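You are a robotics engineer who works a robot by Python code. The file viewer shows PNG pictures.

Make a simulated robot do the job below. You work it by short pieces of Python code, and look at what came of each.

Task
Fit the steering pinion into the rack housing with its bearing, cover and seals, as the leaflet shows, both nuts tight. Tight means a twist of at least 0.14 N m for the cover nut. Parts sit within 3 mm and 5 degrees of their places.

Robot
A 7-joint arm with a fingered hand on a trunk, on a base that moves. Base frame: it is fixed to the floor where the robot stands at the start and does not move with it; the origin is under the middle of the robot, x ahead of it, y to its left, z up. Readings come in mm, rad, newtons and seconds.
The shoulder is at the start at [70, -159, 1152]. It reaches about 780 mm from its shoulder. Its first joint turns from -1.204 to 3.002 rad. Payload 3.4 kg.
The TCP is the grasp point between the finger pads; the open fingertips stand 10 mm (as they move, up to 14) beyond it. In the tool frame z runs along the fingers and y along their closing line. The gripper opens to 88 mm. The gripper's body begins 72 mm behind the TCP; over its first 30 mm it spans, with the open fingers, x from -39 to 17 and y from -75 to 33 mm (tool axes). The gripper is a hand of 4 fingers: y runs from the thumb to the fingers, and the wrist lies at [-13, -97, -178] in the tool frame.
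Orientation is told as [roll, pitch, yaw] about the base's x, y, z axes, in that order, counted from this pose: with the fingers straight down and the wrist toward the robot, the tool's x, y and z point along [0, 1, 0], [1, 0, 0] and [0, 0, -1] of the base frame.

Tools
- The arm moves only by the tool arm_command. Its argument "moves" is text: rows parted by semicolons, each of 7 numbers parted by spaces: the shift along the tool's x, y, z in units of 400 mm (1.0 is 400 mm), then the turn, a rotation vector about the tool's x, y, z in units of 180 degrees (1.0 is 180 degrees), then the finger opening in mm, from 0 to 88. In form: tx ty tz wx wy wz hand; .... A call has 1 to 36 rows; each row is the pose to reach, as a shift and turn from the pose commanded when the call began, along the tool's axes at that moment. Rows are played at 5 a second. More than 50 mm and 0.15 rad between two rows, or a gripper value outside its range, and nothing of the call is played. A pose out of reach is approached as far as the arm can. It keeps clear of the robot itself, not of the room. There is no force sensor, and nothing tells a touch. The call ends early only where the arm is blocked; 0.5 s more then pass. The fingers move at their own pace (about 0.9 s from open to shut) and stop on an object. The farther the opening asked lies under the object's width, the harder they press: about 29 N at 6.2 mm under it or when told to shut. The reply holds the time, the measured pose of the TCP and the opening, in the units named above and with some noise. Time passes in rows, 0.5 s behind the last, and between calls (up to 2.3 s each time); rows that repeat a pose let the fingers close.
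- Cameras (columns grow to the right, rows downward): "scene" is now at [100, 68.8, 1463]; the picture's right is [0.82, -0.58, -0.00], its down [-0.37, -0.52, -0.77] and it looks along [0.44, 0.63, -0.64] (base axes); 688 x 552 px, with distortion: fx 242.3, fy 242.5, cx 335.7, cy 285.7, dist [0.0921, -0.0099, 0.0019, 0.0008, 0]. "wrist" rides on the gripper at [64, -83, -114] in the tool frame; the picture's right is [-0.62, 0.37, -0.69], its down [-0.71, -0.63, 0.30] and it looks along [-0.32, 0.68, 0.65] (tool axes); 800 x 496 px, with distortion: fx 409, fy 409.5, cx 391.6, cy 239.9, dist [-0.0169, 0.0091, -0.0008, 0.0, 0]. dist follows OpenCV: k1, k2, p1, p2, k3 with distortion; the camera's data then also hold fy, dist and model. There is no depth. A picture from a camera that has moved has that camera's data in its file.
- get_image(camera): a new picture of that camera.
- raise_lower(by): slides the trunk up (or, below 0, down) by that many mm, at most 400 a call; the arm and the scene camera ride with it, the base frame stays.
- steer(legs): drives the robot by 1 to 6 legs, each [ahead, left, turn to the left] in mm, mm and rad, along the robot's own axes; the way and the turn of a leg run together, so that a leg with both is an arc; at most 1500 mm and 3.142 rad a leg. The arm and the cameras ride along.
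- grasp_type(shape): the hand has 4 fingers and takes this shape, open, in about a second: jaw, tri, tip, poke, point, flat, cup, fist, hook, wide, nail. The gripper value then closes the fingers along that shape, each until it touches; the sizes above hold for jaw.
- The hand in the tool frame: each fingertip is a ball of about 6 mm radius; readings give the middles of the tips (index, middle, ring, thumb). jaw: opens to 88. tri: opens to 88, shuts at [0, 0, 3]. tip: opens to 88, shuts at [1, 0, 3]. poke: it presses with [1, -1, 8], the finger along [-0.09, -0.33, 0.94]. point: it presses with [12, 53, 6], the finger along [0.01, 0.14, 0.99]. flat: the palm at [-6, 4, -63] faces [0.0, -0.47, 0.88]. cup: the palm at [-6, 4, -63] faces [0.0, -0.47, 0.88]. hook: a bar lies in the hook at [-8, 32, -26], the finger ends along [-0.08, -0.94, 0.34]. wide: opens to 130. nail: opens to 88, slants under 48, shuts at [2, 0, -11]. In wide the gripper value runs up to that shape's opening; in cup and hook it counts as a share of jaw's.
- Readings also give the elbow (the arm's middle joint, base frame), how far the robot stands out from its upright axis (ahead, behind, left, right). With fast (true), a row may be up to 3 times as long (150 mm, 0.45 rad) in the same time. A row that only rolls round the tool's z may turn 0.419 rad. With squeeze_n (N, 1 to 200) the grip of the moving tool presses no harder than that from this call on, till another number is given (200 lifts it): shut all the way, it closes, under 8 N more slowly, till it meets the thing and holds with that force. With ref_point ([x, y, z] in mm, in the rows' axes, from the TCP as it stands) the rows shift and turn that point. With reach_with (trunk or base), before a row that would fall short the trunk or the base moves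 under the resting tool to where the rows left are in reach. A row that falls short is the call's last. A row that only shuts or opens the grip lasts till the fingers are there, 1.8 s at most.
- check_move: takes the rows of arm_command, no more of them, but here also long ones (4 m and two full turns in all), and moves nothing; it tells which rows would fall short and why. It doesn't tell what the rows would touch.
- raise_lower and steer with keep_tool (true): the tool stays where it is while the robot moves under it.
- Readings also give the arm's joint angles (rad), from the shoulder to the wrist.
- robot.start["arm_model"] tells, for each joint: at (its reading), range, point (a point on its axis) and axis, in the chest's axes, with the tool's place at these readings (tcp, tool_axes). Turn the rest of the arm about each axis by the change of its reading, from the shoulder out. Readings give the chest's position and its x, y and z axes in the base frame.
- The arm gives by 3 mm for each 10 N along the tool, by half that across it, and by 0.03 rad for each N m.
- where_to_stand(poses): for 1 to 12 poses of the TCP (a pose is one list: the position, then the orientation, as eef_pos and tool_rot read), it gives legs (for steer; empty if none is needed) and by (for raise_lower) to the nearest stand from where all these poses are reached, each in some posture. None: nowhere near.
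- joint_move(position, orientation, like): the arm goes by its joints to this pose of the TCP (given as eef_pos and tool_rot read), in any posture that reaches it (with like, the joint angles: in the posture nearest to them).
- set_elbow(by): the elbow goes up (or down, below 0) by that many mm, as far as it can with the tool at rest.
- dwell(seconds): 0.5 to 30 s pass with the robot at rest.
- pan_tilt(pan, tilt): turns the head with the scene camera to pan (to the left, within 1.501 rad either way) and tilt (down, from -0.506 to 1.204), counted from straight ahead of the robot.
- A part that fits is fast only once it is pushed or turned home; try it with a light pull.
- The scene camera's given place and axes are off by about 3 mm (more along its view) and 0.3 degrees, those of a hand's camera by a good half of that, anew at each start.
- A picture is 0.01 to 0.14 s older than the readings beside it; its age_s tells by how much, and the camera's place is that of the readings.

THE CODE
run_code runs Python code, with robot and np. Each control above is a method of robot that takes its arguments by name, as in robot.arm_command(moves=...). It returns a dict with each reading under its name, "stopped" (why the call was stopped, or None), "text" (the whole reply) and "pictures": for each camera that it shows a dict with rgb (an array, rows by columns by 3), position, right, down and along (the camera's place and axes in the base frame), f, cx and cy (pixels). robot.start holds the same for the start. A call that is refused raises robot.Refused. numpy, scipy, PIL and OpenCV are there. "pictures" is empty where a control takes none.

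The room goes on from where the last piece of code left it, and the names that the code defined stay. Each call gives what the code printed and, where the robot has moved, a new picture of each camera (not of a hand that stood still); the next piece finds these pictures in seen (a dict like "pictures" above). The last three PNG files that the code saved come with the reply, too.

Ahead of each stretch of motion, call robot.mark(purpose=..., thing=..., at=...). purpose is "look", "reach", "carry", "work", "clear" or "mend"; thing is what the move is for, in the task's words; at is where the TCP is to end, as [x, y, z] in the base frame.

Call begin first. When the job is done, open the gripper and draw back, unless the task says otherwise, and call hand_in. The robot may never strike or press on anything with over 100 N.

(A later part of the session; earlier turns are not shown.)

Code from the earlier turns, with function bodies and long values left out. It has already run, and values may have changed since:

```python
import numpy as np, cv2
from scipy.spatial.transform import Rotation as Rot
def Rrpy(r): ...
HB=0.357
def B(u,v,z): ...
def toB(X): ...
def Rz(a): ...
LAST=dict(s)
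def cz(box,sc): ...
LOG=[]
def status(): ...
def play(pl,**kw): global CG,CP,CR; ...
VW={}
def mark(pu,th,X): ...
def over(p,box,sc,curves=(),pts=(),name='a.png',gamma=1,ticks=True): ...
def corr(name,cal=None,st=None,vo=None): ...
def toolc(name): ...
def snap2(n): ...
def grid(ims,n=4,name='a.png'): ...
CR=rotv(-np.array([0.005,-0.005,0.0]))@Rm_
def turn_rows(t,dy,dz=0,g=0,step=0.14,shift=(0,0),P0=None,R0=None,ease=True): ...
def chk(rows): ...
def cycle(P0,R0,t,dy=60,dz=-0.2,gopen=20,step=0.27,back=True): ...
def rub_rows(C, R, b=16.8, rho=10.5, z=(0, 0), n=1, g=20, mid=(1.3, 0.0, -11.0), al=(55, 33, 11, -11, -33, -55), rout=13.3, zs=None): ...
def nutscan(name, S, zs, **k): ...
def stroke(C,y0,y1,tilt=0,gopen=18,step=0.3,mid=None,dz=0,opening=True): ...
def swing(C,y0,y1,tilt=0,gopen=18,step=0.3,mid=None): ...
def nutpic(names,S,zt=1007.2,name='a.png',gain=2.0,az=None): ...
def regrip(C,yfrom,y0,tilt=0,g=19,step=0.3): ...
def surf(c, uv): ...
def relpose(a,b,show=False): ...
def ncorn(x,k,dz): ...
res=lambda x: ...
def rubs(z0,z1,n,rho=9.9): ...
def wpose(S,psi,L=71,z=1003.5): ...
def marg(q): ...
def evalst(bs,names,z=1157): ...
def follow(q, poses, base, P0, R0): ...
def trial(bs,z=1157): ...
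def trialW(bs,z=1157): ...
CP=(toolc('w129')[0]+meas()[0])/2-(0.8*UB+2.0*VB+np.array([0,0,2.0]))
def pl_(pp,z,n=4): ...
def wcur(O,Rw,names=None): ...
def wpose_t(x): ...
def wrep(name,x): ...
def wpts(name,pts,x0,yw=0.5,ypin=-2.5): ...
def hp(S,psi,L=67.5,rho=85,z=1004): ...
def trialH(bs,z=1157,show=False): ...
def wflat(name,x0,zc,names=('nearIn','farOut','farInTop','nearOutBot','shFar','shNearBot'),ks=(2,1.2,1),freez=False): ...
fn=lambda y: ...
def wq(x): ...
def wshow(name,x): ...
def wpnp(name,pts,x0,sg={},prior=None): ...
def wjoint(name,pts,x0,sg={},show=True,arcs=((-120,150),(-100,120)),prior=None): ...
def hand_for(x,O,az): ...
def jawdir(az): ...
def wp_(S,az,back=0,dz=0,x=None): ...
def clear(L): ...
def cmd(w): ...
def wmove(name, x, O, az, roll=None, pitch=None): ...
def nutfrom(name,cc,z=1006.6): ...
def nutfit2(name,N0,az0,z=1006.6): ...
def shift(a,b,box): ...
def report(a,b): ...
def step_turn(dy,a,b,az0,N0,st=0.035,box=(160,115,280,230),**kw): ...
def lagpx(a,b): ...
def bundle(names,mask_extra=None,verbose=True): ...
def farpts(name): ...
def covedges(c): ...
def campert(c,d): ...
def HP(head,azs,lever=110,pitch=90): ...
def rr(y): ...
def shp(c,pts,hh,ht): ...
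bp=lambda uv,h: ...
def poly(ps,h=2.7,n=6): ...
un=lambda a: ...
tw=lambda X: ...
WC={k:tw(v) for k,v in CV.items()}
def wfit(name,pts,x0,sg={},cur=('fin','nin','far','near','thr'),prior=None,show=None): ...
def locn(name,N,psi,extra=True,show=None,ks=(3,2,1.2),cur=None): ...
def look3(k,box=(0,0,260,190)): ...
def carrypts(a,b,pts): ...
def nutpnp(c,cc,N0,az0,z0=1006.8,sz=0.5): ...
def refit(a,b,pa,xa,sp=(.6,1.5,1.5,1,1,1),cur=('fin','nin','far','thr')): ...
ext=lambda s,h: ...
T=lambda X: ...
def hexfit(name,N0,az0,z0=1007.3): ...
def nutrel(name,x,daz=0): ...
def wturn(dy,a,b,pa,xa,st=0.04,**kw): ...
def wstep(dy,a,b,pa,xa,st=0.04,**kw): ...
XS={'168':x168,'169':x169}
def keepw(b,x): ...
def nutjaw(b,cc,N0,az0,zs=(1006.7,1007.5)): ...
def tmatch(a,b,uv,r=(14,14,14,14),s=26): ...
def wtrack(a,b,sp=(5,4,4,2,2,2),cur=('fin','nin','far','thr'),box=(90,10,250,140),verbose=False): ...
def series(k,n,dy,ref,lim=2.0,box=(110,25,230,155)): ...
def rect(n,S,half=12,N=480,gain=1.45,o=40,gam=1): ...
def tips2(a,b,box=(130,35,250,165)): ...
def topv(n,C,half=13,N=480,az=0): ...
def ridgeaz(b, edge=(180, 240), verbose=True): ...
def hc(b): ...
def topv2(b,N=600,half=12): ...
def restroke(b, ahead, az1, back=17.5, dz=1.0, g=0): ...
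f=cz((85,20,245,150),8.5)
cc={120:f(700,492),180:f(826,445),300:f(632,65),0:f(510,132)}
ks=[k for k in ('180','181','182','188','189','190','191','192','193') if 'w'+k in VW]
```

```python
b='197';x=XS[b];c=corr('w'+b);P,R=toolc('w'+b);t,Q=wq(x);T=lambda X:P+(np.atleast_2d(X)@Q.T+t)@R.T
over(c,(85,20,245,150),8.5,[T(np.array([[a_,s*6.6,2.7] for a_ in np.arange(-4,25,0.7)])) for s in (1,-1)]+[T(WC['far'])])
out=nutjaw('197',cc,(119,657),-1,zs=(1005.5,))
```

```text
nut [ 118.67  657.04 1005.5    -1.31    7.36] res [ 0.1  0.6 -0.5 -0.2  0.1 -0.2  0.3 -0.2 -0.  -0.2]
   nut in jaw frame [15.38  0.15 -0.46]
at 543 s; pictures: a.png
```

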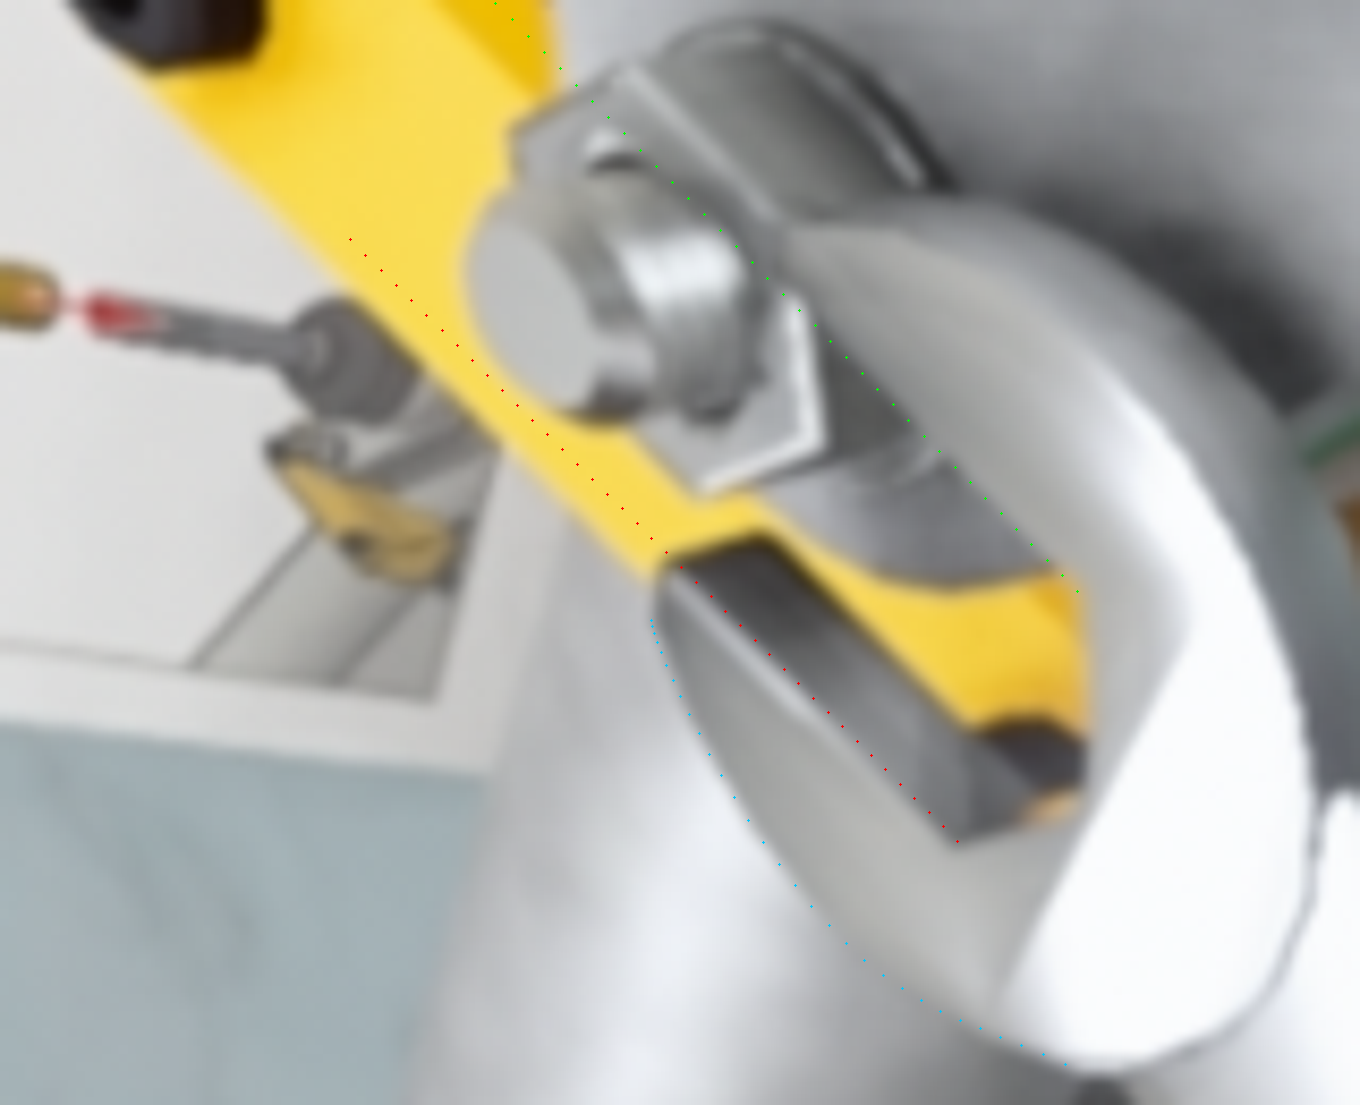

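```python
THING='left cover nut'
az=-0.1
O=B(111.0,656.1,1004.4)
w=wmove('w197',XS['197'],O,az)
O1=B(105.5,656.15,1004.4);w1=wmove('w197',XS['197'],O1,az)
print(toB(w1[0]),toB(w[0]),toB(CP))
rows=[w1,w];chk(rows)
mark('work','left cover nut',w[0]);play(rows);snap2('198');print(LAST['fingertips'])
wtrack('197','198',sp=(1.5,2,2.5,1.5,1.5,1.5),box=(85,20,245,150))
```

```text
[  15.6   670.79 1002.9 ] [  21.1   670.74 1002.9 ] [  14.15  676.27 1003.99]
2 every row is in reach
t 543.4 tcp [  20.96  676.85 1002.  ] meas-cmd [-0.14  6.12 -0.9 ] rot [0.0053, -0.0054, -0.0022] w 0.1 q [1.895, 0.445, 1.038, 1.826, 1.328, 0.304, 0.374] chest z 1157.3
[[6.6, 5.9, 3.7], [-6.8, 4.7, 3.2], [-20.9, -3.9, -55.4], [-0.4, -6.1, 3.0]]
res [-0.5, -0.4, 11.5, 15.2, -0.3, -0.2, -0.2, -0.3, -0.0, 0.1] edge med 0.23 sd [0.14 0.52 0.66 0.47 0.3  0.26]
w198 x [91.96, 10.25, -3.05, 4.45, 4.84, 6.15] | at pinch [2.4 0.3 4.2] lever 90.4 | head [ 111.62  657.88 1004.09] jaw az 0.7 pitch 1.3 roll -0.9
at 543 s; pictures: scene, wrist, a.png
```

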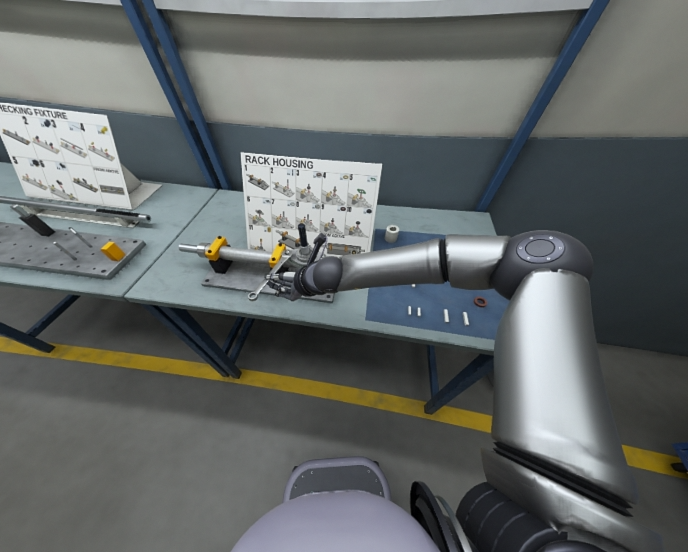

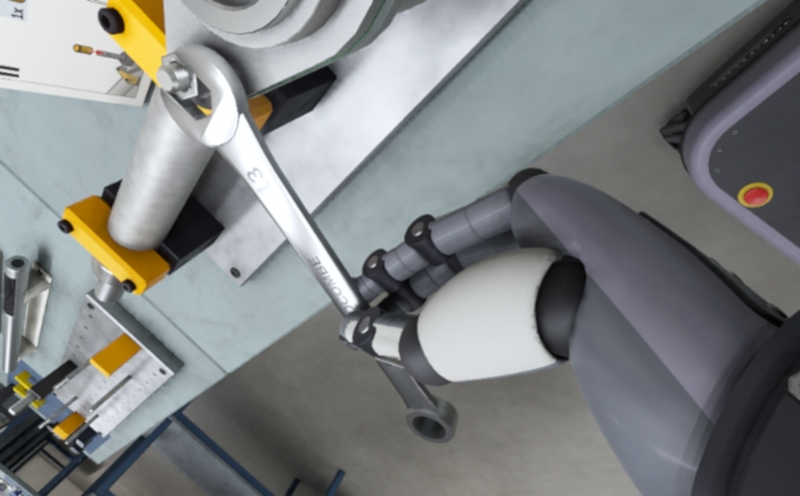

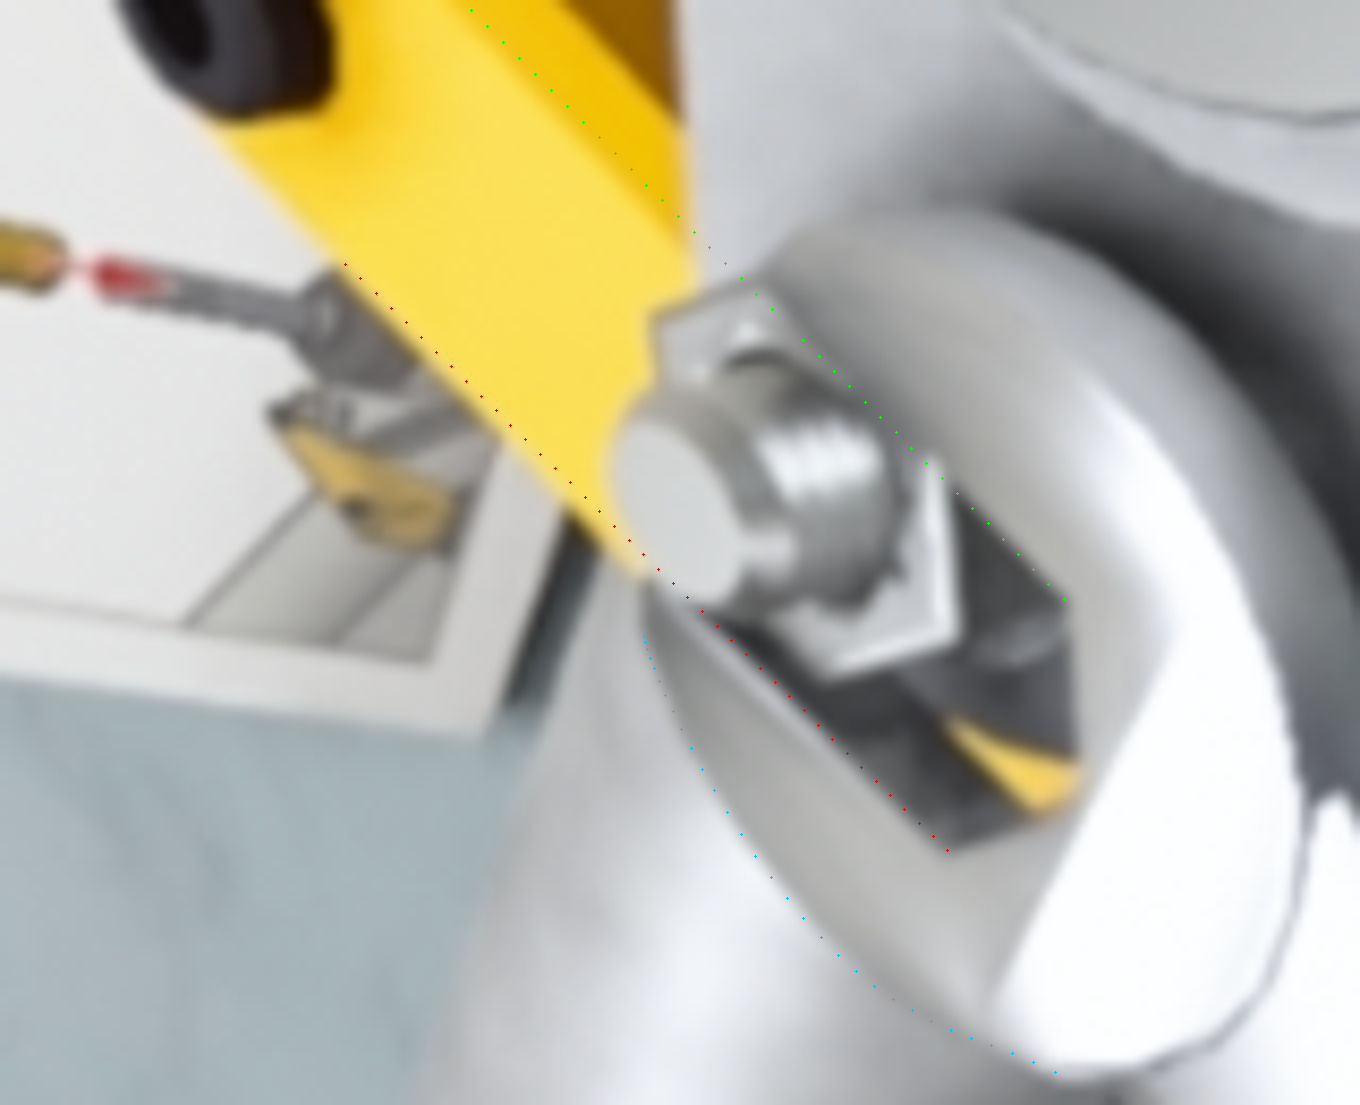

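```python
f=cz((85,20,245,150),8.5)
cc={120:f(830,678),180:f(957,636),240:f(936,455),300:f(752,275),0:f(650,322)}
out=nutjaw('198',cc,(119,657),-1,zs=(1005.5,1006.3))
```

```text
nut [ 118.71  657.91 1005.5    -0.23    7.35] res [-0.7  0.8 -0.9  0.8 -0.8 -2.1  2.6 -0.2 -0.3  0.7 -0.  -0.2]
   nut in jaw frame [ 7.12 -0.04  1.22]
nut [ 118.16  657.1  1006.3    -0.23    7.31] res [-0.7  0.9 -0.8  0.9 -0.7 -2.1  2.6 -0.2 -0.3  0.7 -0.  -0.4]
   nut in jaw frame [ 6.59 -0.83  2.04]
at 543 s; pictures: none, as the robot has not moved
```

```python
d=jawdir(-0.5)
rows=[(CP+2.6*d+[0,0,-0.3],CR.copy(),0),(CP+5.0*d+[0,0,-0.6],CR.copy(),0)]
mark('work',THING,rows[-1][0]);play(rows);snap2('199');print(LAST['fingertips'])
wtrack('198','199',sp=(1.5,2,2.5,1.5,1.5,1.5),box=(85,20,245,150))
```

```text
t 544.2 tcp [  26.25  676.16 1001.6 ] meas-cmd [ 0.15  5.47 -0.7 ] rot [0.0043, -0.0062, 0.0008] w 0.1 q [1.895, 0.436, 1.028, 1.805, 1.372, 0.291, 0.332] chest z 1157.3
[[7.7, 4.1, 4.2], [-6.8, 4.7, 3.2], [-20.9, -3.9, -55.4], [-0.4, -6.1, 3.0]]
res [0.1, -0.2, -0.0, 0.0, 0.1, -0.2, 0.0, 0.1, -0.2, 0.1] edge med 0.24 sd [0.09 0.39 0.5  0.39 0.26 0.21]
w199 x [92.0, 9.91, -3.85, 4.3, 5.17, 6.1] | at pinch [2.4 0.  3.9] lever 90.5 | head [ 116.93  656.21 1004.64] jaw az 0.4 pitch 1.4 roll -0.8
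at 544 s; pictures: scene, wrist, a.png
```

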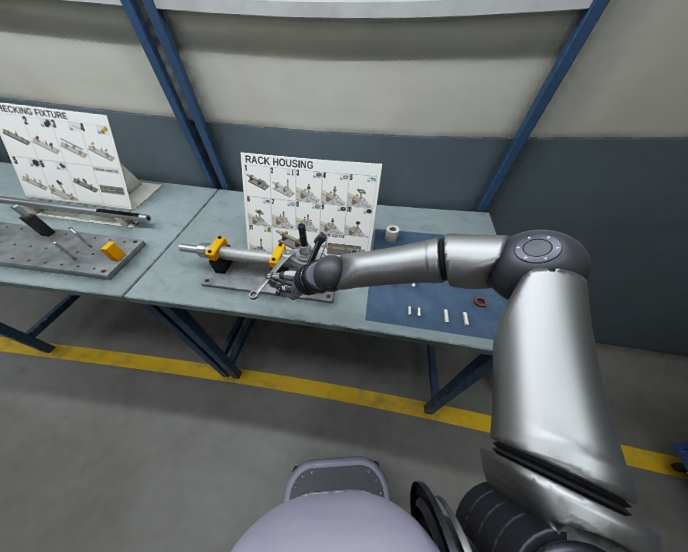

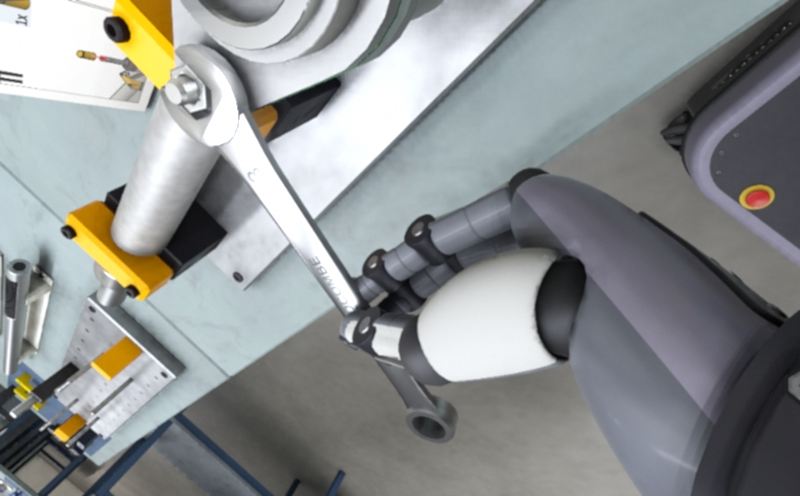

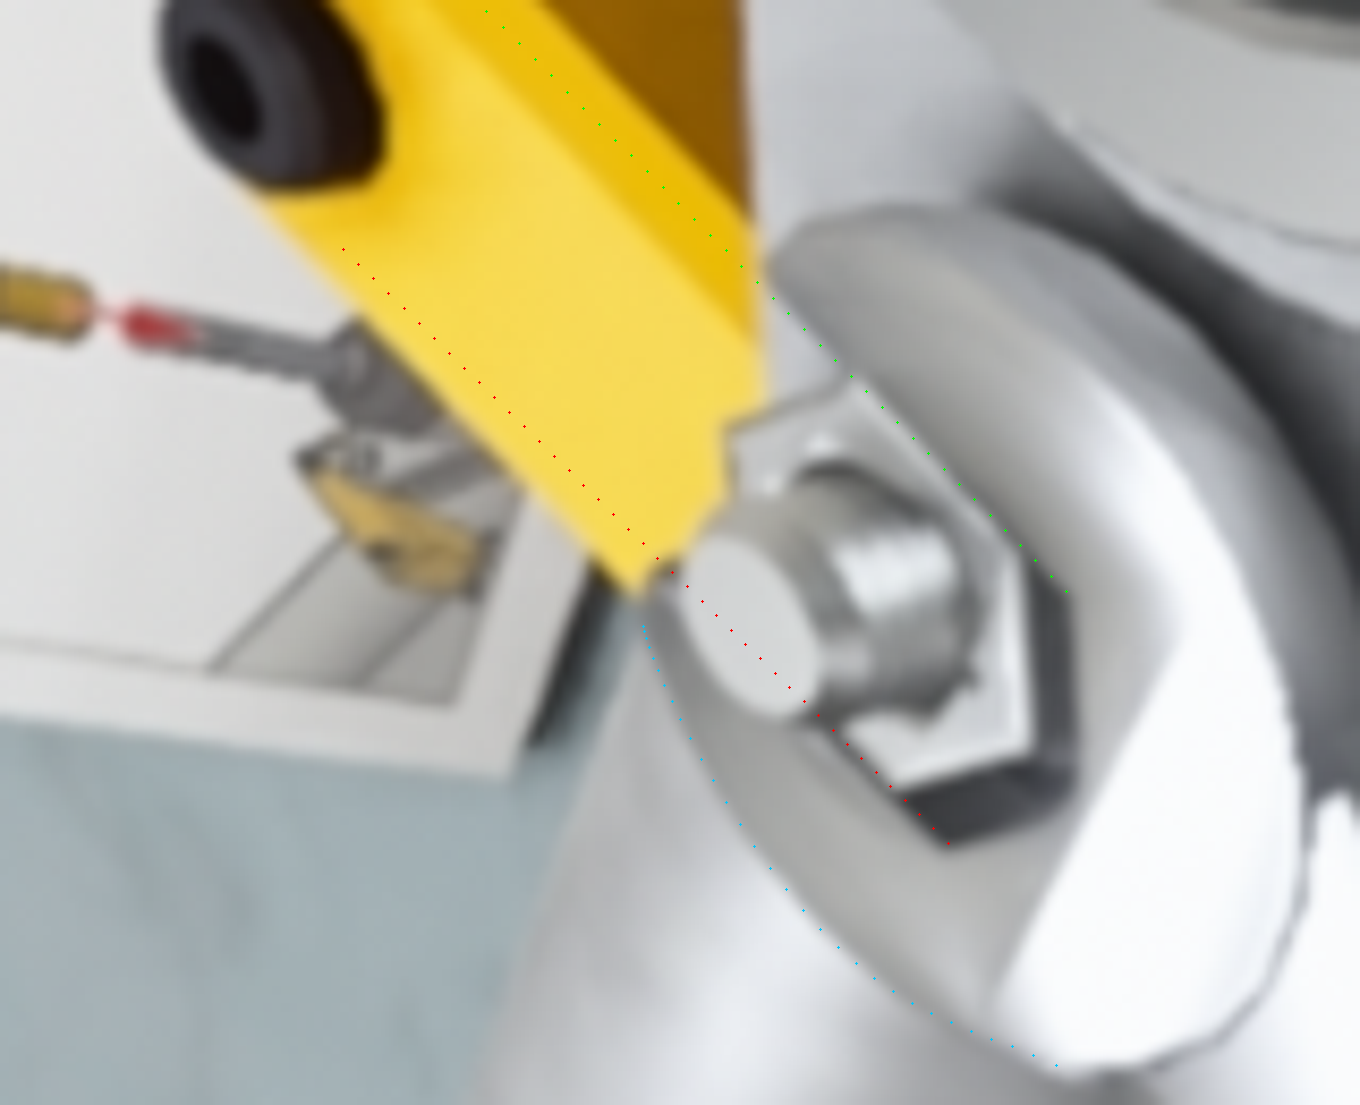

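```python
t,Q=wq(XS['199']);TN=t+Q@np.array([2.0,0,0])
k=series(199,5,-12,'199',box=(110,25,230,155))
for b in range(199,k+1): ridgeaz(str(b))
```

```text
t 545.8 tcp [  32.16  693.16 1001.5 ] meas-cmd [ 0.06  3.64 -0.8 ] rot [0.0026, -0.0045, 0.0041] w 0.1 q [1.78, 0.387, 1.183, 1.815, 0.949, 0.555, 0.826] chest z 1157.3
[[8.2, 5.7, 3.5], [-6.8, 4.7, 3.2], [-21.2, -3.2, -54.8], [-0.4, -6.1, 3.0]]
res [0.1, 0.0, 0.0, 0.1, -0.1, 0.3] edge med 0.23 sd [0.12 0.48 0.6  0.43 0.28 0.25]
w200 x [92.11, 10.36, -3.0, 4.17, 4.75, 6.35] | at pinch [2.4 0.1 4.1] lever 90.6 | head [ 117.23  657.82 1002.97] jaw az -11.0 pitch 1.1 roll -0.6
   change since 199 [ 0.12  0.44  0.85 -0.13 -0.43  0.25]
t 547.7 tcp [  40.78  713.11 1001.3 ] meas-cmd [-1.11  6.41 -1.  ] rot [0.0022, -0.0041, 0.0065] w 0.1 q [1.726, 0.271, 1.251, 1.752, 0.819, 0.777, 1.079] chest z 1157.3
[[8.2, 5.7, 3.5], [-6.8, 4.7, 3.2], [-21.2, -3.2, -54.8], [-0.4, -6.1, 3.0]]
res [-0.0, 0.1, 0.0, 0.0, 0.0, -0.3, 0.0, -0.0] edge med 0.16 sd [0.09 0.4  0.52 0.39 0.26 0.21]
w201 x [92.07, 9.9, -4.8, 3.77, 5.6, 6.23] | at pinch [ 2.4 -0.2  3.7] lever 90.6 | head [ 116.66  657.61 1004.19] jaw az -23.7 pitch 1.1 roll -0.2
   change since 199 [ 0.08 -0.01 -0.95 -0.53  0.43  0.13]
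t 549.3 tcp [  50.17  724.55 1001.6 ] meas-cmd [-4.86  3.09 -0.7 ] rot [0.0045, -0.0038, 0.0061] w 0.1 q [1.7, 0.136, 1.279, 1.648, 0.782, 0.969, 1.258] chest z 1157.7
[[8.2, 5.7, 3.5], [-6.8, 4.7, 3.2], [-21.2, -3.2, -54.8], [-0.4, -6.1, 3.0]]
res [0.0, 0.2, -0.1, 0.2, -0.0, -0.0, 0.1, -0.1] edge med 0.16 sd [0.09 0.45 0.58 0.39 0.29 0.24]
w202 x [92.13, 9.81, -0.65, 4.14, 2.41, 6.3] | at pinch [ 2.4 -0.2  2.8] lever 90.4 | head [ 116.65  658.81 1005.38] jaw az -32.6 pitch 1.0 roll -0.6
   change since 199 [ 0.13 -0.11  3.19 -0.16 -2.76  0.2 ]
199 jaw az 0.4 nut az -3.7 -3.1 rel -4.0 -3.4 r 5.7 7.4
200 jaw az -11.0 nut az -15.7 -13.0 rel -4.7 -2.0 r 5.6 7.5
201 jaw az -23.7 nut az -27.5 -24.1 rel -3.9 -0.4 r 5.7 7.4
202 jaw az -32.6 nut az -36.2 -32.1 rel -3.6 0.5 r 6.0 7.5
at 549 s; pictures: scene, wrist, a.png
```

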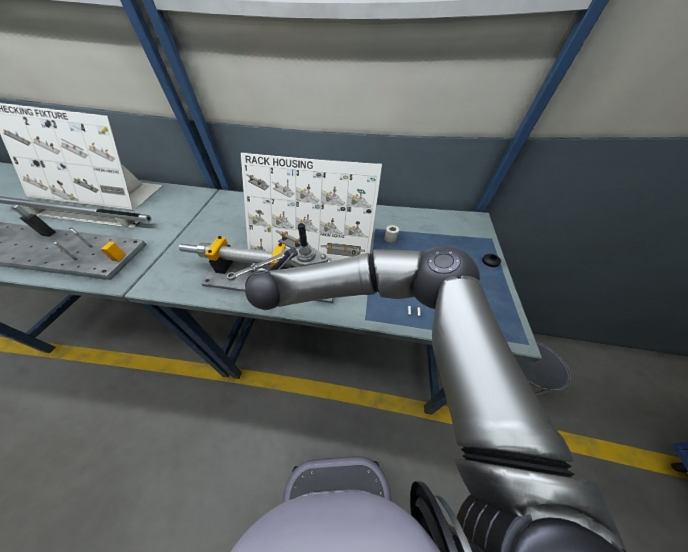

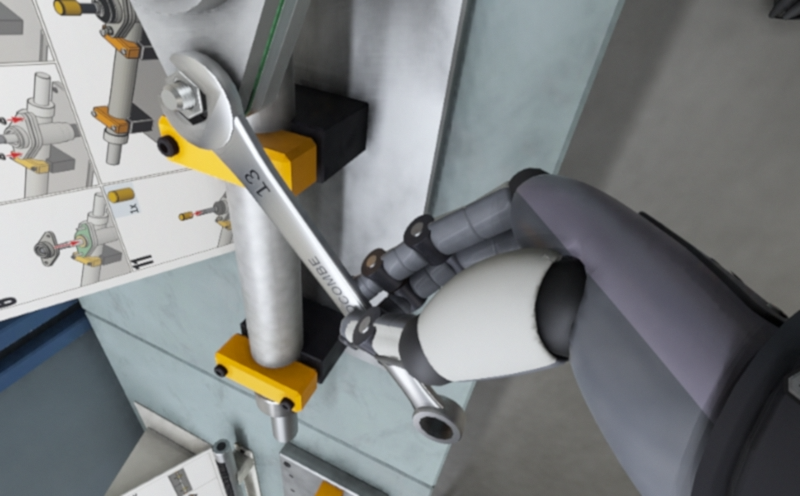

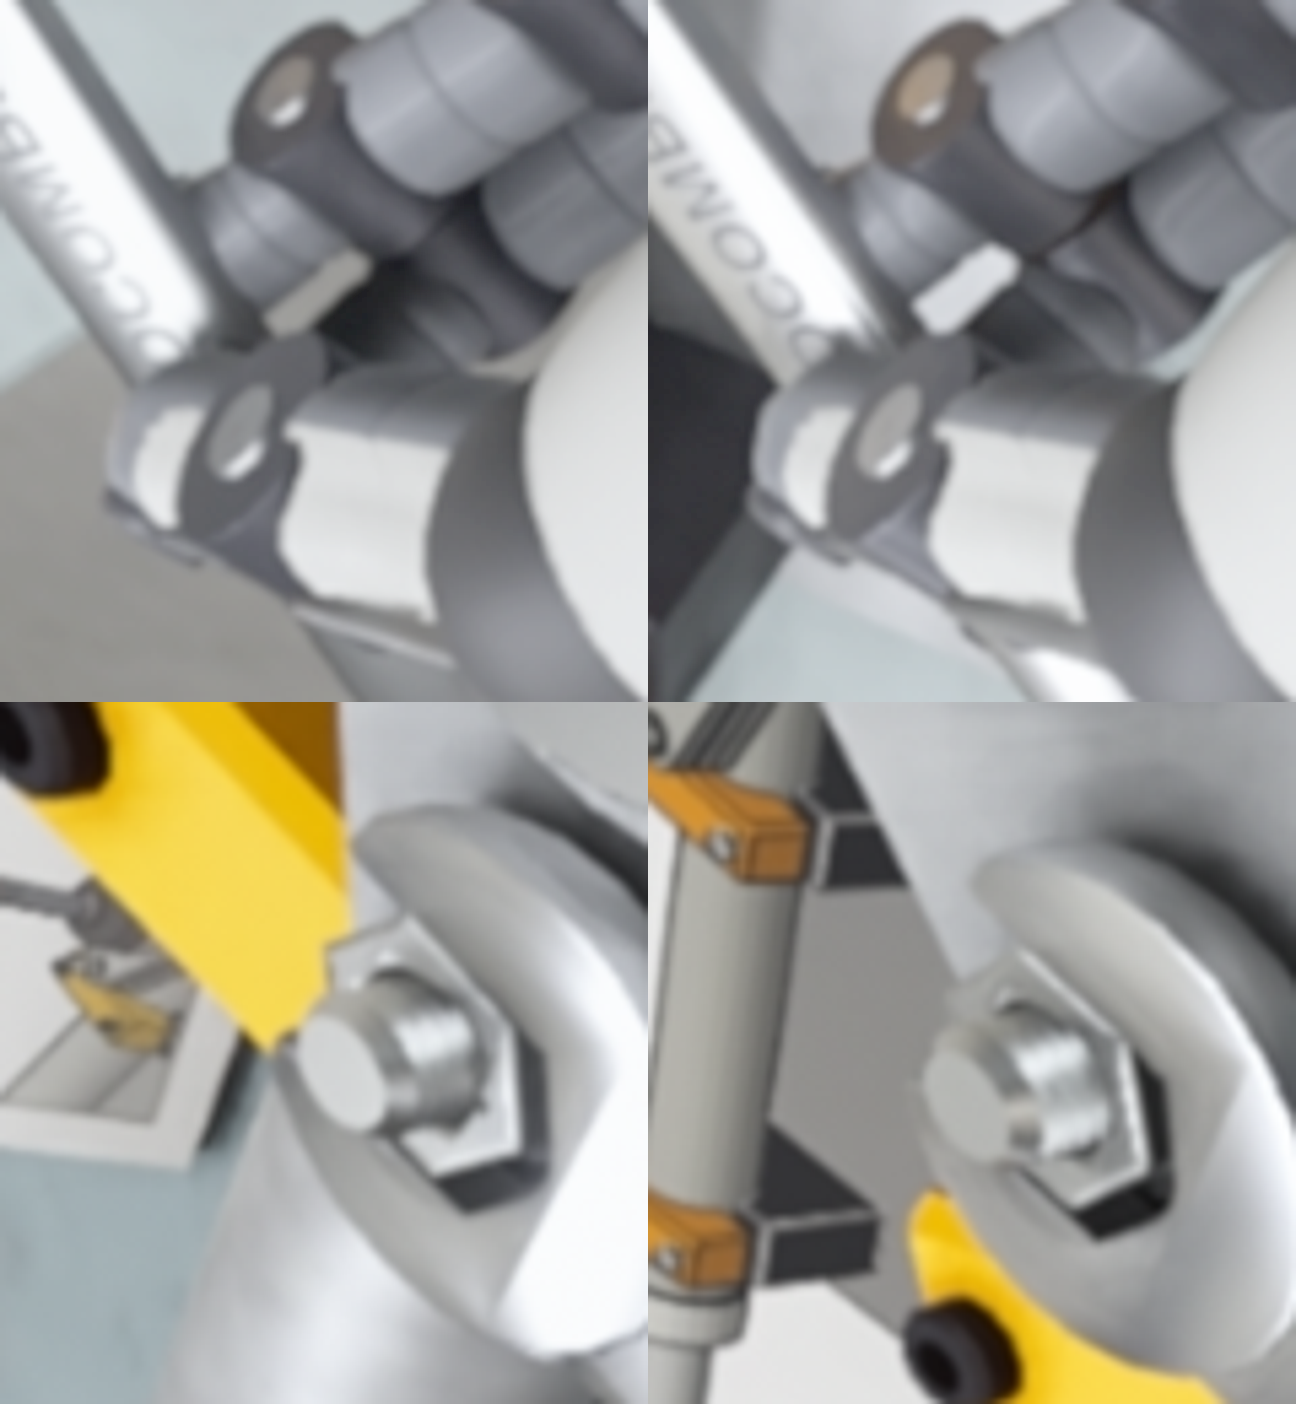

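```python
print(VW['w202'].keys())
for k_ in list(range(170,178))+list(range(181,189))+list(range(199,203)):
    n='w'+str(k_)
    if n not in VW or str(k_) not in XS: continue
    P,R=toolc(n);v=VW[n];x=XS[str(k_)]
    e=v['CR'].T@(P-v['CP']);rv=Rot.from_matrix(v['CR'].T@R).as_rotvec()
    print(k_,'cmd yaw %.1f'%np.degrees(np.arctan2(*(Rz(-HB)@v['CR'])[[1,0],0])),'corr-cmd tool',e.round(1),'rot',np.degrees(rv).round(2),'x',x.round(1))
print()
for cp,cr,r in LOG[-34:]:
    P=np.array(r['eef_pos']);print(r['t'],'cmd yaw %.1f'%np.degrees(np.arctan2(*(Rz(-HB)@cr)[[1,0],0])),(cr.T@(P-cp)).round(1),np.degrees(Rot.from_matrix(cr.T@Rrpy(r['tool_rot'])).as_rotvec()).round(2))
```

```text
dict_keys(['position', 'right', 'down', 'along', 'f', 'cx', 'cy', 'fy', 'dist', 'model', 'age_s', 'rgb', 'rd', 'CP', 'CR', '_R'])
170 cmd yaw -28.7 corr-cmd tool [-1.8 -2.2  5.8] rot [ 0.32 -0.07 -0.38] x [104.3   4.4  -1.3   3.9   1.1   3. ]
171 cmd yaw -34.7 corr-cmd tool [-3.7 -2.   4.6] rot [ 0.46 -0.25 -0.44] x [104.3   5.3  -1.4   2.4   1.6   3.3]
172 cmd yaw -40.7 corr-cmd tool [-4.9 -2.   4. ] rot [ 0.34 -0.36 -0.37] x [104.2   4.2  -0.5   3.    1.4   2.3]
173 cmd yaw -46.7 corr-cmd tool [-5.9 -0.6  4.5] rot [ 0.37 -0.29 -0.19] x [104.1   4.4  -1.    2.9   1.5   2.4]
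174 cmd yaw -52.7 corr-cmd tool [-4.8 -1.2  4.5] rot [ 0.64 -0.16 -0.37] x [103.9   4.8  -0.7   2.7   1.2   2.7]
175 cmd yaw -58.7 corr-cmd tool [-6.9 -1.2  3.7] rot [ 0.51 -0.28 -0.08] x [104.2   4.6  -1.2   3.1   1.3   2.7]
176 cmd yaw -65.7 corr-cmd tool [-6.7 -0.5  3.7] rot [ 0.28 -0.4  -0.04] x [104.    4.3  -2.    3.3   1.9   2.5]
177 cmd yaw -72.7 corr-cmd tool [-7.1 -0.7  2. ] rot [ 0.46 -0.25 -0.04] x [104.1   4.6  -1.    3.    1.5   2.6]
181 cmd yaw -11.7 corr-cmd tool [0.5 0.  5.7] rot [ 0.19 -0.13 -0.37] x [93.   7.4 -3.5  2.6  1.7  5.2]
182 cmd yaw -19.7 corr-cmd tool [-1.4 -1.2  5.7] rot [ 0.12 -0.27 -0.36] x [92.9  7.9 -3.1  4.5  1.4  5.4]
183 cmd yaw -27.7 corr-cmd tool [-1.5 -1.4  5.9] rot [ 0.11 -0.03 -0.57] x [93.   8.7 -2.5  4.4  1.   6. ]
184 cmd yaw -35.7 corr-cmd tool [-2.6 -1.1  4.8] rot [ 0.11 -0.34 -0.34] x [93.   8.4 -2.7  4.6  1.   5.9]
185 cmd yaw -44.7 corr-cmd tool [-3.6  0.6  5.5] rot [ 0.17 -0.12 -0.38] x [93.2  7.5 -2.   5.5  0.5  5.5]
186 cmd yaw -53.7 corr-cmd tool [-3.9 -1.3  4.1] rot [ 0.2  -0.08 -0.33] x [93.3  8.5 -1.5  5.7  0.4  6.1]
187 cmd yaw -62.7 corr-cmd tool [-5.9  0.1  3.9] rot [ 0.13  0.03 -0.29] x [93.1  7.  -2.4  5.6  0.9  5.2]
188 cmd yaw -71.7 corr-cmd tool [-5.6 -0.   2.7] rot [ 0.14 -0.16 -0.01] x [91.7  6.9 -2.8  5.5  1.2  5.7]
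199 cmd yaw -9.1 corr-cmd tool [-0.5 -0.5  4.6] rot [ 0.17  0.04 -0.35] x [92.   9.9 -3.8  4.3  5.2  6.1]
200 cmd yaw -21.1 corr-cmd tool [-2.   0.5  4.4] rot [ 0.16 -0.22 -0.35] x [92.1 10.4 -3.   4.2  4.7  6.3]
201 cmd yaw -33.1 corr-cmd tool [-3.1 -0.5  4.5] rot [ 0.16 -0.41 -0.22] x [92.1  9.9 -4.8  3.8  5.6  6.2]
202 cmd yaw -45.1 corr-cmd tool [-4.6 -1.7  0.2] rot [ 0.38 -0.26 -0.26] x [92.1  9.8 -0.7  4.1  2.4  6.3]

498.3 cmd yaw -22.7 [-4.  -1.5  6.4] [ 0.12 -0.2  -0.47]
499.7 cmd yaw -28.7 [-4.  -0.5  4.8] [ 0.33 -0.29 -0.48]
501.1 cmd yaw -34.7 [-4.5 -1.6  4.7] [ 0.45 -0.27 -0.35]
502.3 cmd yaw -40.7 [-6.  -0.7  4. ] [ 0.27 -0.2  -0.43]
503.4 cmd yaw -46.7 [-5.6 -1.2  5. ] [ 0.33 -0.42 -0.2 ]
504.5 cmd yaw -52.7 [-5.8 -1.6  4.3] [ 0.6  -0.28 -0.25]
505.7 cmd yaw -58.7 [-8.4 -1.4  3.2] [ 0.48 -0.27 -0.23]
507.2 cmd yaw -65.7 [-8.7 -1.4  3.7] [ 0.35 -0.29  0.  ]
508.7 cmd yaw -72.7 [-8.5 -1.6  2.7] [ 0.4  -0.13 -0.03]
512.2 cmd yaw -10.2 [-2.  -0.2  4.7] [ 0.19 -0.19 -0.52]
513.7 cmd yaw -13.1 [0.3 1.1 6.7] [ 0.23 -0.22 -0.4 ]
515.6 cmd yaw -11.7 [-2.4 -1.   6.4] [ 0.2  -0.24 -0.39]
516.8 cmd yaw -11.7 [-0.4  0.8  6.2] [ 0.11 -0.01 -0.46]
518.3 cmd yaw -19.7 [-0.8 -0.4  6.4] [ 0.06 -0.28 -0.43]
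519.9 cmd yaw -27.7 [-2.1 -0.4  6.1] [ 0.13  0.03 -0.55]
521.7 cmd yaw -35.7 [-2.5 -0.5  5.1] [ 0.02 -0.41 -0.47]
523.1 cmd yaw -44.7 [-2.4  0.1  3.9] [ 0.2  -0.07 -0.39]
524.5 cmd yaw -53.7 [-4.3 -0.7  3.5] [ 0.2  -0.13 -0.39]
525.9 cmd yaw -62.7 [-5.6  0.5  3.3] [ 0.15  0.03 -0.28]
527.5 cmd yaw -71.7 [-5.5 -0.7  2. ] [ 0.21 -0.09 -0.04]
529.4 cmd yaw -69.5 [-5.2 -0.4  2.3] [ 0.47 -0.05 -0.15]
530.3 cmd yaw -66.1 [-4.5  0.2  3.3] [ 0.39 -0.04 -0.03]
531.2 cmd yaw -63.4 [-3.4  0.3  3. ] [ 0.3  -0.04  0.04]
533.5 cmd yaw -60.7 [-4.4 -0.4  2.6] [ 0.39  0.1  -0.38]
535.7 cmd yaw -73.2 [-5.6  0.8  1.8] [ 0.41 -0.26 -0.25]
537.2 cmd yaw -71.4 [-6.  -0.3  1.7] [ 0.3  -0.06 -0.38]
538.3 cmd yaw -71.4 [-6.1 -0.3  2.3] [ 0.25 -0.12 -0.35]
539.2 cmd yaw -71.4 [-6.1 -0.3  2.4] [ 0.25 -0.18 -0.35]
542.5 cmd yaw -11.7 [-0.2  0.6  4.3] [ 0.2  -0.04 -0.47]
543.4 cmd yaw -9.1 [-1.2  0.3  6.1] [ 0.22  0.18 -0.35]
544.2 cmd yaw -9.1 [-0.8  0.2  5.4] [ 0.18  0.   -0.4 ]
545.8 cmd yaw -21.1 [-1.3  0.4  3.5] [ 0.18 -0.2  -0.27]
547.7 cmd yaw -33.1 [-4.5  0.1  4.8] [ 0.22 -0.34 -0.23]
549.3 cmd yaw -45.1 [-5.7  0.1 -1.3] [ 0.37 -0.3  -0.11]
at 549 s; pictures: none, as the robot has not moved
```

```python
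for n in ('203','204'):
    snap2(n);P,R=toolc('w'+n);print(n,(CR.T@(P-CP)).round(1))
    wtrack('202',n,sp=(1,2,2.5,1.5,1.5,1.5),box=None);ridgeaz(n)
grid([over(corr('w'+k_),(120,30,240,150),5.4,name=None) for k_ in ('185','186','201','204')],2)
```

```text
203 [-4.6 -1.7  0.2]
res [0.0, 0.0, -0.0, 0.0, 0.0, 0.0, -0.0, -0.0, -0.0, 0.0] edge med 0.13 sd [0.08 0.38 0.5  0.37 0.26 0.22]
w203 x [92.12, 9.85, -0.57, 4.15, 2.38, 6.33] | at pinch [ 2.4 -0.2  2.8] lever 90.3 | head [ 116.7   658.87 1005.32] jaw az -32.6 pitch 1.0 roll -0.6
203 jaw az -32.6 nut az -36.6 -32.6 rel -4.1 -0.0 r 6.0 7.6
204 [-4.6 -1.7  0.2]
res [0.0, 0.0, -0.0, 0.0, 0.0, 0.0, 0.0, -0.0, 0.0, 0.0] edge med 0.14 sd [0.08 0.39 0.51 0.37 0.26 0.22]
w204 x [92.13, 9.86, -0.54, 4.14, 2.37, 6.34] | at pinch [ 2.4 -0.2  2.8] lever 90.4 | head [ 116.71  658.88 1005.29] jaw az -32.6 pitch 1.0 roll -0.6
204 jaw az -32.6 nut az -36.4 -32.5 rel -3.8 0.0 r 6.0 7.6
at 549 s; pictures: a.png
```

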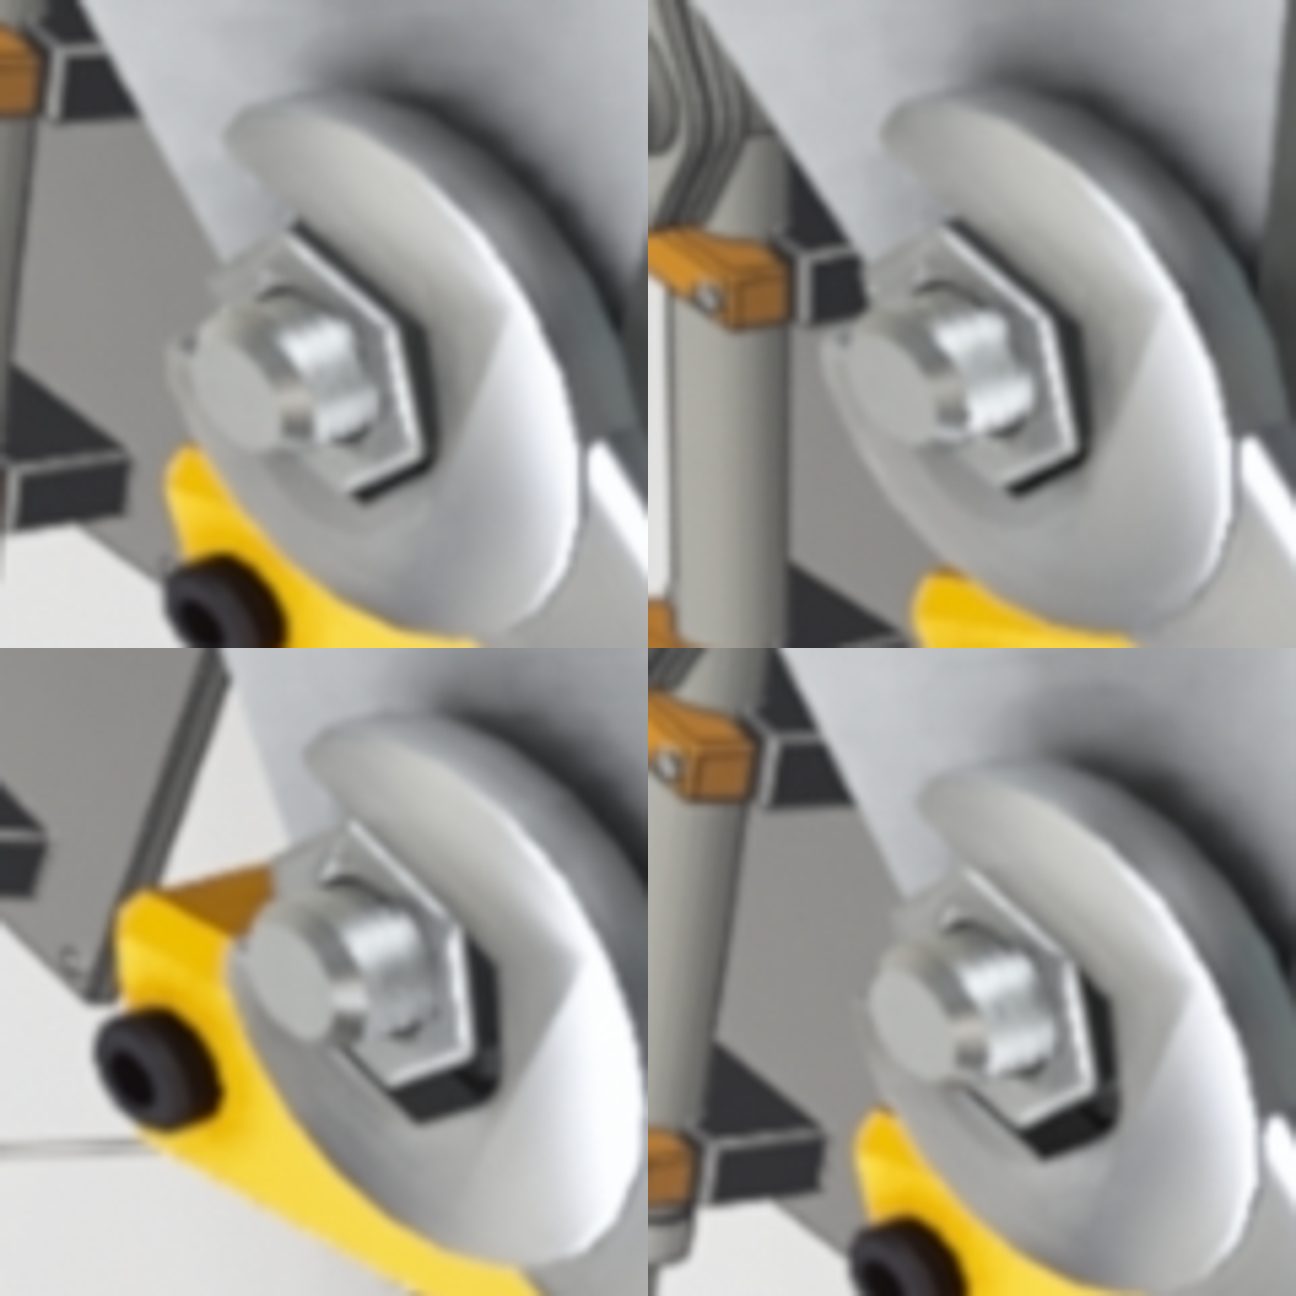

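```python
for cp,cr,r in LOG[-20:]:
    print(r['t'],'yaw %.1f'%np.degrees(np.arctan2(*(Rz(-HB)@cr)[[1,0],0])),toB(cp),r['joint angles'],r['chest position'][2],r.get('stopped'),r['fingertips'][0],r['fingertips'][1],r['fingertips'][3])
print(LOG[-1][2]['text'])
grid([over(corr('w'+k_),(320,245,470,455),3.0,name=None,gamma=0.7) for k_ in ('199','200','201','202')],4)
```

```text
519.9 yaw -27.7 [  33.64  696.46 1004.58] [1.733, 0.353, 1.251, 1.803, 0.88, 0.672, 0.977] 1156.0 None [6.4, 1.7, 3.6] [-8.0, 1.2, 2.8] [1.0, -3.9, 2.3]
521.7 yaw -35.7 [  41.08  707.6  1004.58] [1.709, 0.271, 1.283, 1.752, 0.819, 0.805, 1.122] 1156.0 None [6.4, 1.7, 3.6] [-8.0, 1.2, 2.8] [1.0, -3.9, 2.3]
523.1 yaw -44.7 [  51.2   718.76 1004.58] [1.688, 0.166, 1.304, 1.665, 0.778, 0.946, 1.264] 1158.0 None [6.4, 1.7, 3.6] [-8.0, 1.2, 2.8] [2.1, -4.4, 1.7]
524.5 yaw -53.7 [  62.94  728.19 1004.58] [1.674, 0.051, 1.316, 1.543, 0.784, 1.068, 1.36] 1158.0 None [6.4, 1.7, 3.6] [-6.1, 1.5, 2.3] [2.1, -4.4, 1.7]
525.9 yaw -62.7 [  76.02  735.68 1004.58] [1.655, -0.066, 1.325, 1.381, 0.803, 1.162, 1.428] 1156.7 None [8.3, 1.9, 4.1] [-8.1, 0.9, 2.9] [1.0, -4.6, 2.0]
527.5 yaw -71.7 [  90.11  741.03 1004.58] [1.634, -0.185, 1.332, 1.189, 0.827, 1.237, 1.466] 1156.7 None [7.8, 0.5, 3.4] [-5.9, -0.4, 3.3] [1.8, -3.3, 2.4]
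529.4 yaw -69.5 [  86.72  739.96 1004.58] [1.641, -0.154, 1.328, 1.243, 0.817, 1.218, 1.463] 1155.4 None [8.4, 9.8, 4.2] [-6.4, 7.7, 2.8] [0.0, -8.8, 3.3]
530.3 yaw -66.1 [  81.57  738.06 1004.58] [1.649, -0.108, 1.326, 1.316, 0.808, 1.19, 1.449] 1155.4 None [7.3, 6.9, 3.4] [-6.4, 7.7, 2.8] [0.0, -8.8, 3.3]
531.2 yaw -63.4 [  77.59  736.36 1004.58] [1.655, -0.072, 1.325, 1.372, 0.803, 1.166, 1.435] 1155.4 None [6.5, 8.9, 4.1] [-6.4, 7.7, 2.8] [0.0, -8.8, 3.3]
533.5 yaw -60.7 [  73.69  734.48 1004.58] [1.663, -0.04, 1.321, 1.422, 0.796, 1.145, 1.419] 1155.4 None [7.3, 10.5, 2.6] [-6.0, 9.4, 4.4] [-0.1, -11.0, 2.6]
535.7 yaw -73.2 [  92.53  741.79 1004.58] [1.632, -0.211, 1.328, 1.148, 0.833, 1.251, 1.47] 1155.4 None [8.3, 4.7, 3.2] [-6.7, 4.9, 4.7] [0.4, -3.6, 2.6]
537.2 yaw -71.4 [  89.72  741.   1004.58] [1.637, -0.185, 1.326, 1.192, 0.829, 1.237, 1.464] 1155.4 None [8.1, 9.5, 3.1] [-7.0, 7.8, 3.6] [1.4, -6.6, 3.0]
538.3 yaw -71.4 [  88.74  742.74 1007.08] [1.641, -0.188, 1.332, 1.19, 0.833, 1.239, 1.461] 1155.4 None [7.4, 8.4, 2.6] [-6.1, 6.7, 4.0] [0.0, -8.5, 1.8]
539.2 yaw -71.4 [  88.74  742.74 1007.08] [1.641, -0.188, 1.332, 1.19, 0.833, 1.239, 1.461] 1155.4 None [8.4, 5.8, 4.0] [-5.8, 6.3, 3.1] [0.8, -6.3, 2.1]
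542.5 yaw -11.7 [  14.15  676.27 1003.99] [1.847, 0.447, 1.107, 1.855, 1.145, 0.394, 0.559] 1157.3 None [6.6, 5.9, 3.7] [-6.8, 4.7, 3.2] [-0.4, -6.1, 3.0]
543.4 yaw -9.1 [  21.1   670.74 1002.9 ] [1.895, 0.445, 1.038, 1.826, 1.328, 0.304, 0.374] 1157.3 None [6.6, 5.9, 3.7] [-6.8, 4.7, 3.2] [-0.4, -6.1, 3.0]
544.2 yaw -9.1 [  26.1   670.69 1002.3 ] [1.895, 0.436, 1.028, 1.805, 1.372, 0.291, 0.332] 1157.3 None [7.7, 4.1, 4.2] [-6.8, 4.7, 3.2] [-0.4, -6.1, 3.0]
545.8 yaw -21.1 [  32.1   689.53 1002.3 ] [1.78, 0.387, 1.183, 1.815, 0.949, 0.555, 0.826] 1157.3 None [8.2, 5.7, 3.5] [-6.8, 4.7, 3.2] [-0.4, -6.1, 3.0]
547.7 yaw -33.1 [  41.89  706.7  1002.3 ] [1.726, 0.271, 1.251, 1.752, 0.819, 0.777, 1.079] 1157.3 None [8.2, 5.7, 3.5] [-6.8, 4.7, 3.2] [-0.4, -6.1, 3.0]
549.3 yaw -45.1 [  55.03  721.46 1002.3 ] [1.7, 0.136, 1.279, 1.648, 0.782, 0.969, 1.258] 1157.7 None [8.2, 5.7, 3.5] [-6.8, 4.7, 3.2] [-0.4, -6.1, 3.0]
t: 549.3
eef_pos: [305.6, 757.9, 1001.6]
tool_rot: [1.087, 1.431, -0.913]
gripper_width: 0.1
shape: tri
fingertips: [[8.2, 5.7, 3.5], [-6.8, 4.7, 3.2], [-21.2, -3.2, -54.8], [-0.4, -6.1, 3.0]]
joint angles: [1.7, 0.136, 1.279, 1.648, 0.782, 0.969, 1.258]
elbow: [317.7, 348.6, 1185.4]
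joints allow a turn about the tool's z of: [4.887, -1.396]
trunk travel left (down, up): [-779.0, 61.0]
robot x, y, heading: [-65.7, 304.7, 0.57]
stands out: [579.0, 252.0, 266.0, 254.0]
chest position: [-68.7, 303.6, 1157.7]
chest axes: [[0.8406, 0.5416, 0.0005], [-0.5416, 0.8406, 0.001], [0.0001, -0.0011, 1.0]]
head pan, tilt: [-0.049, 0.901]
at 549 s; pictures: a.png
```

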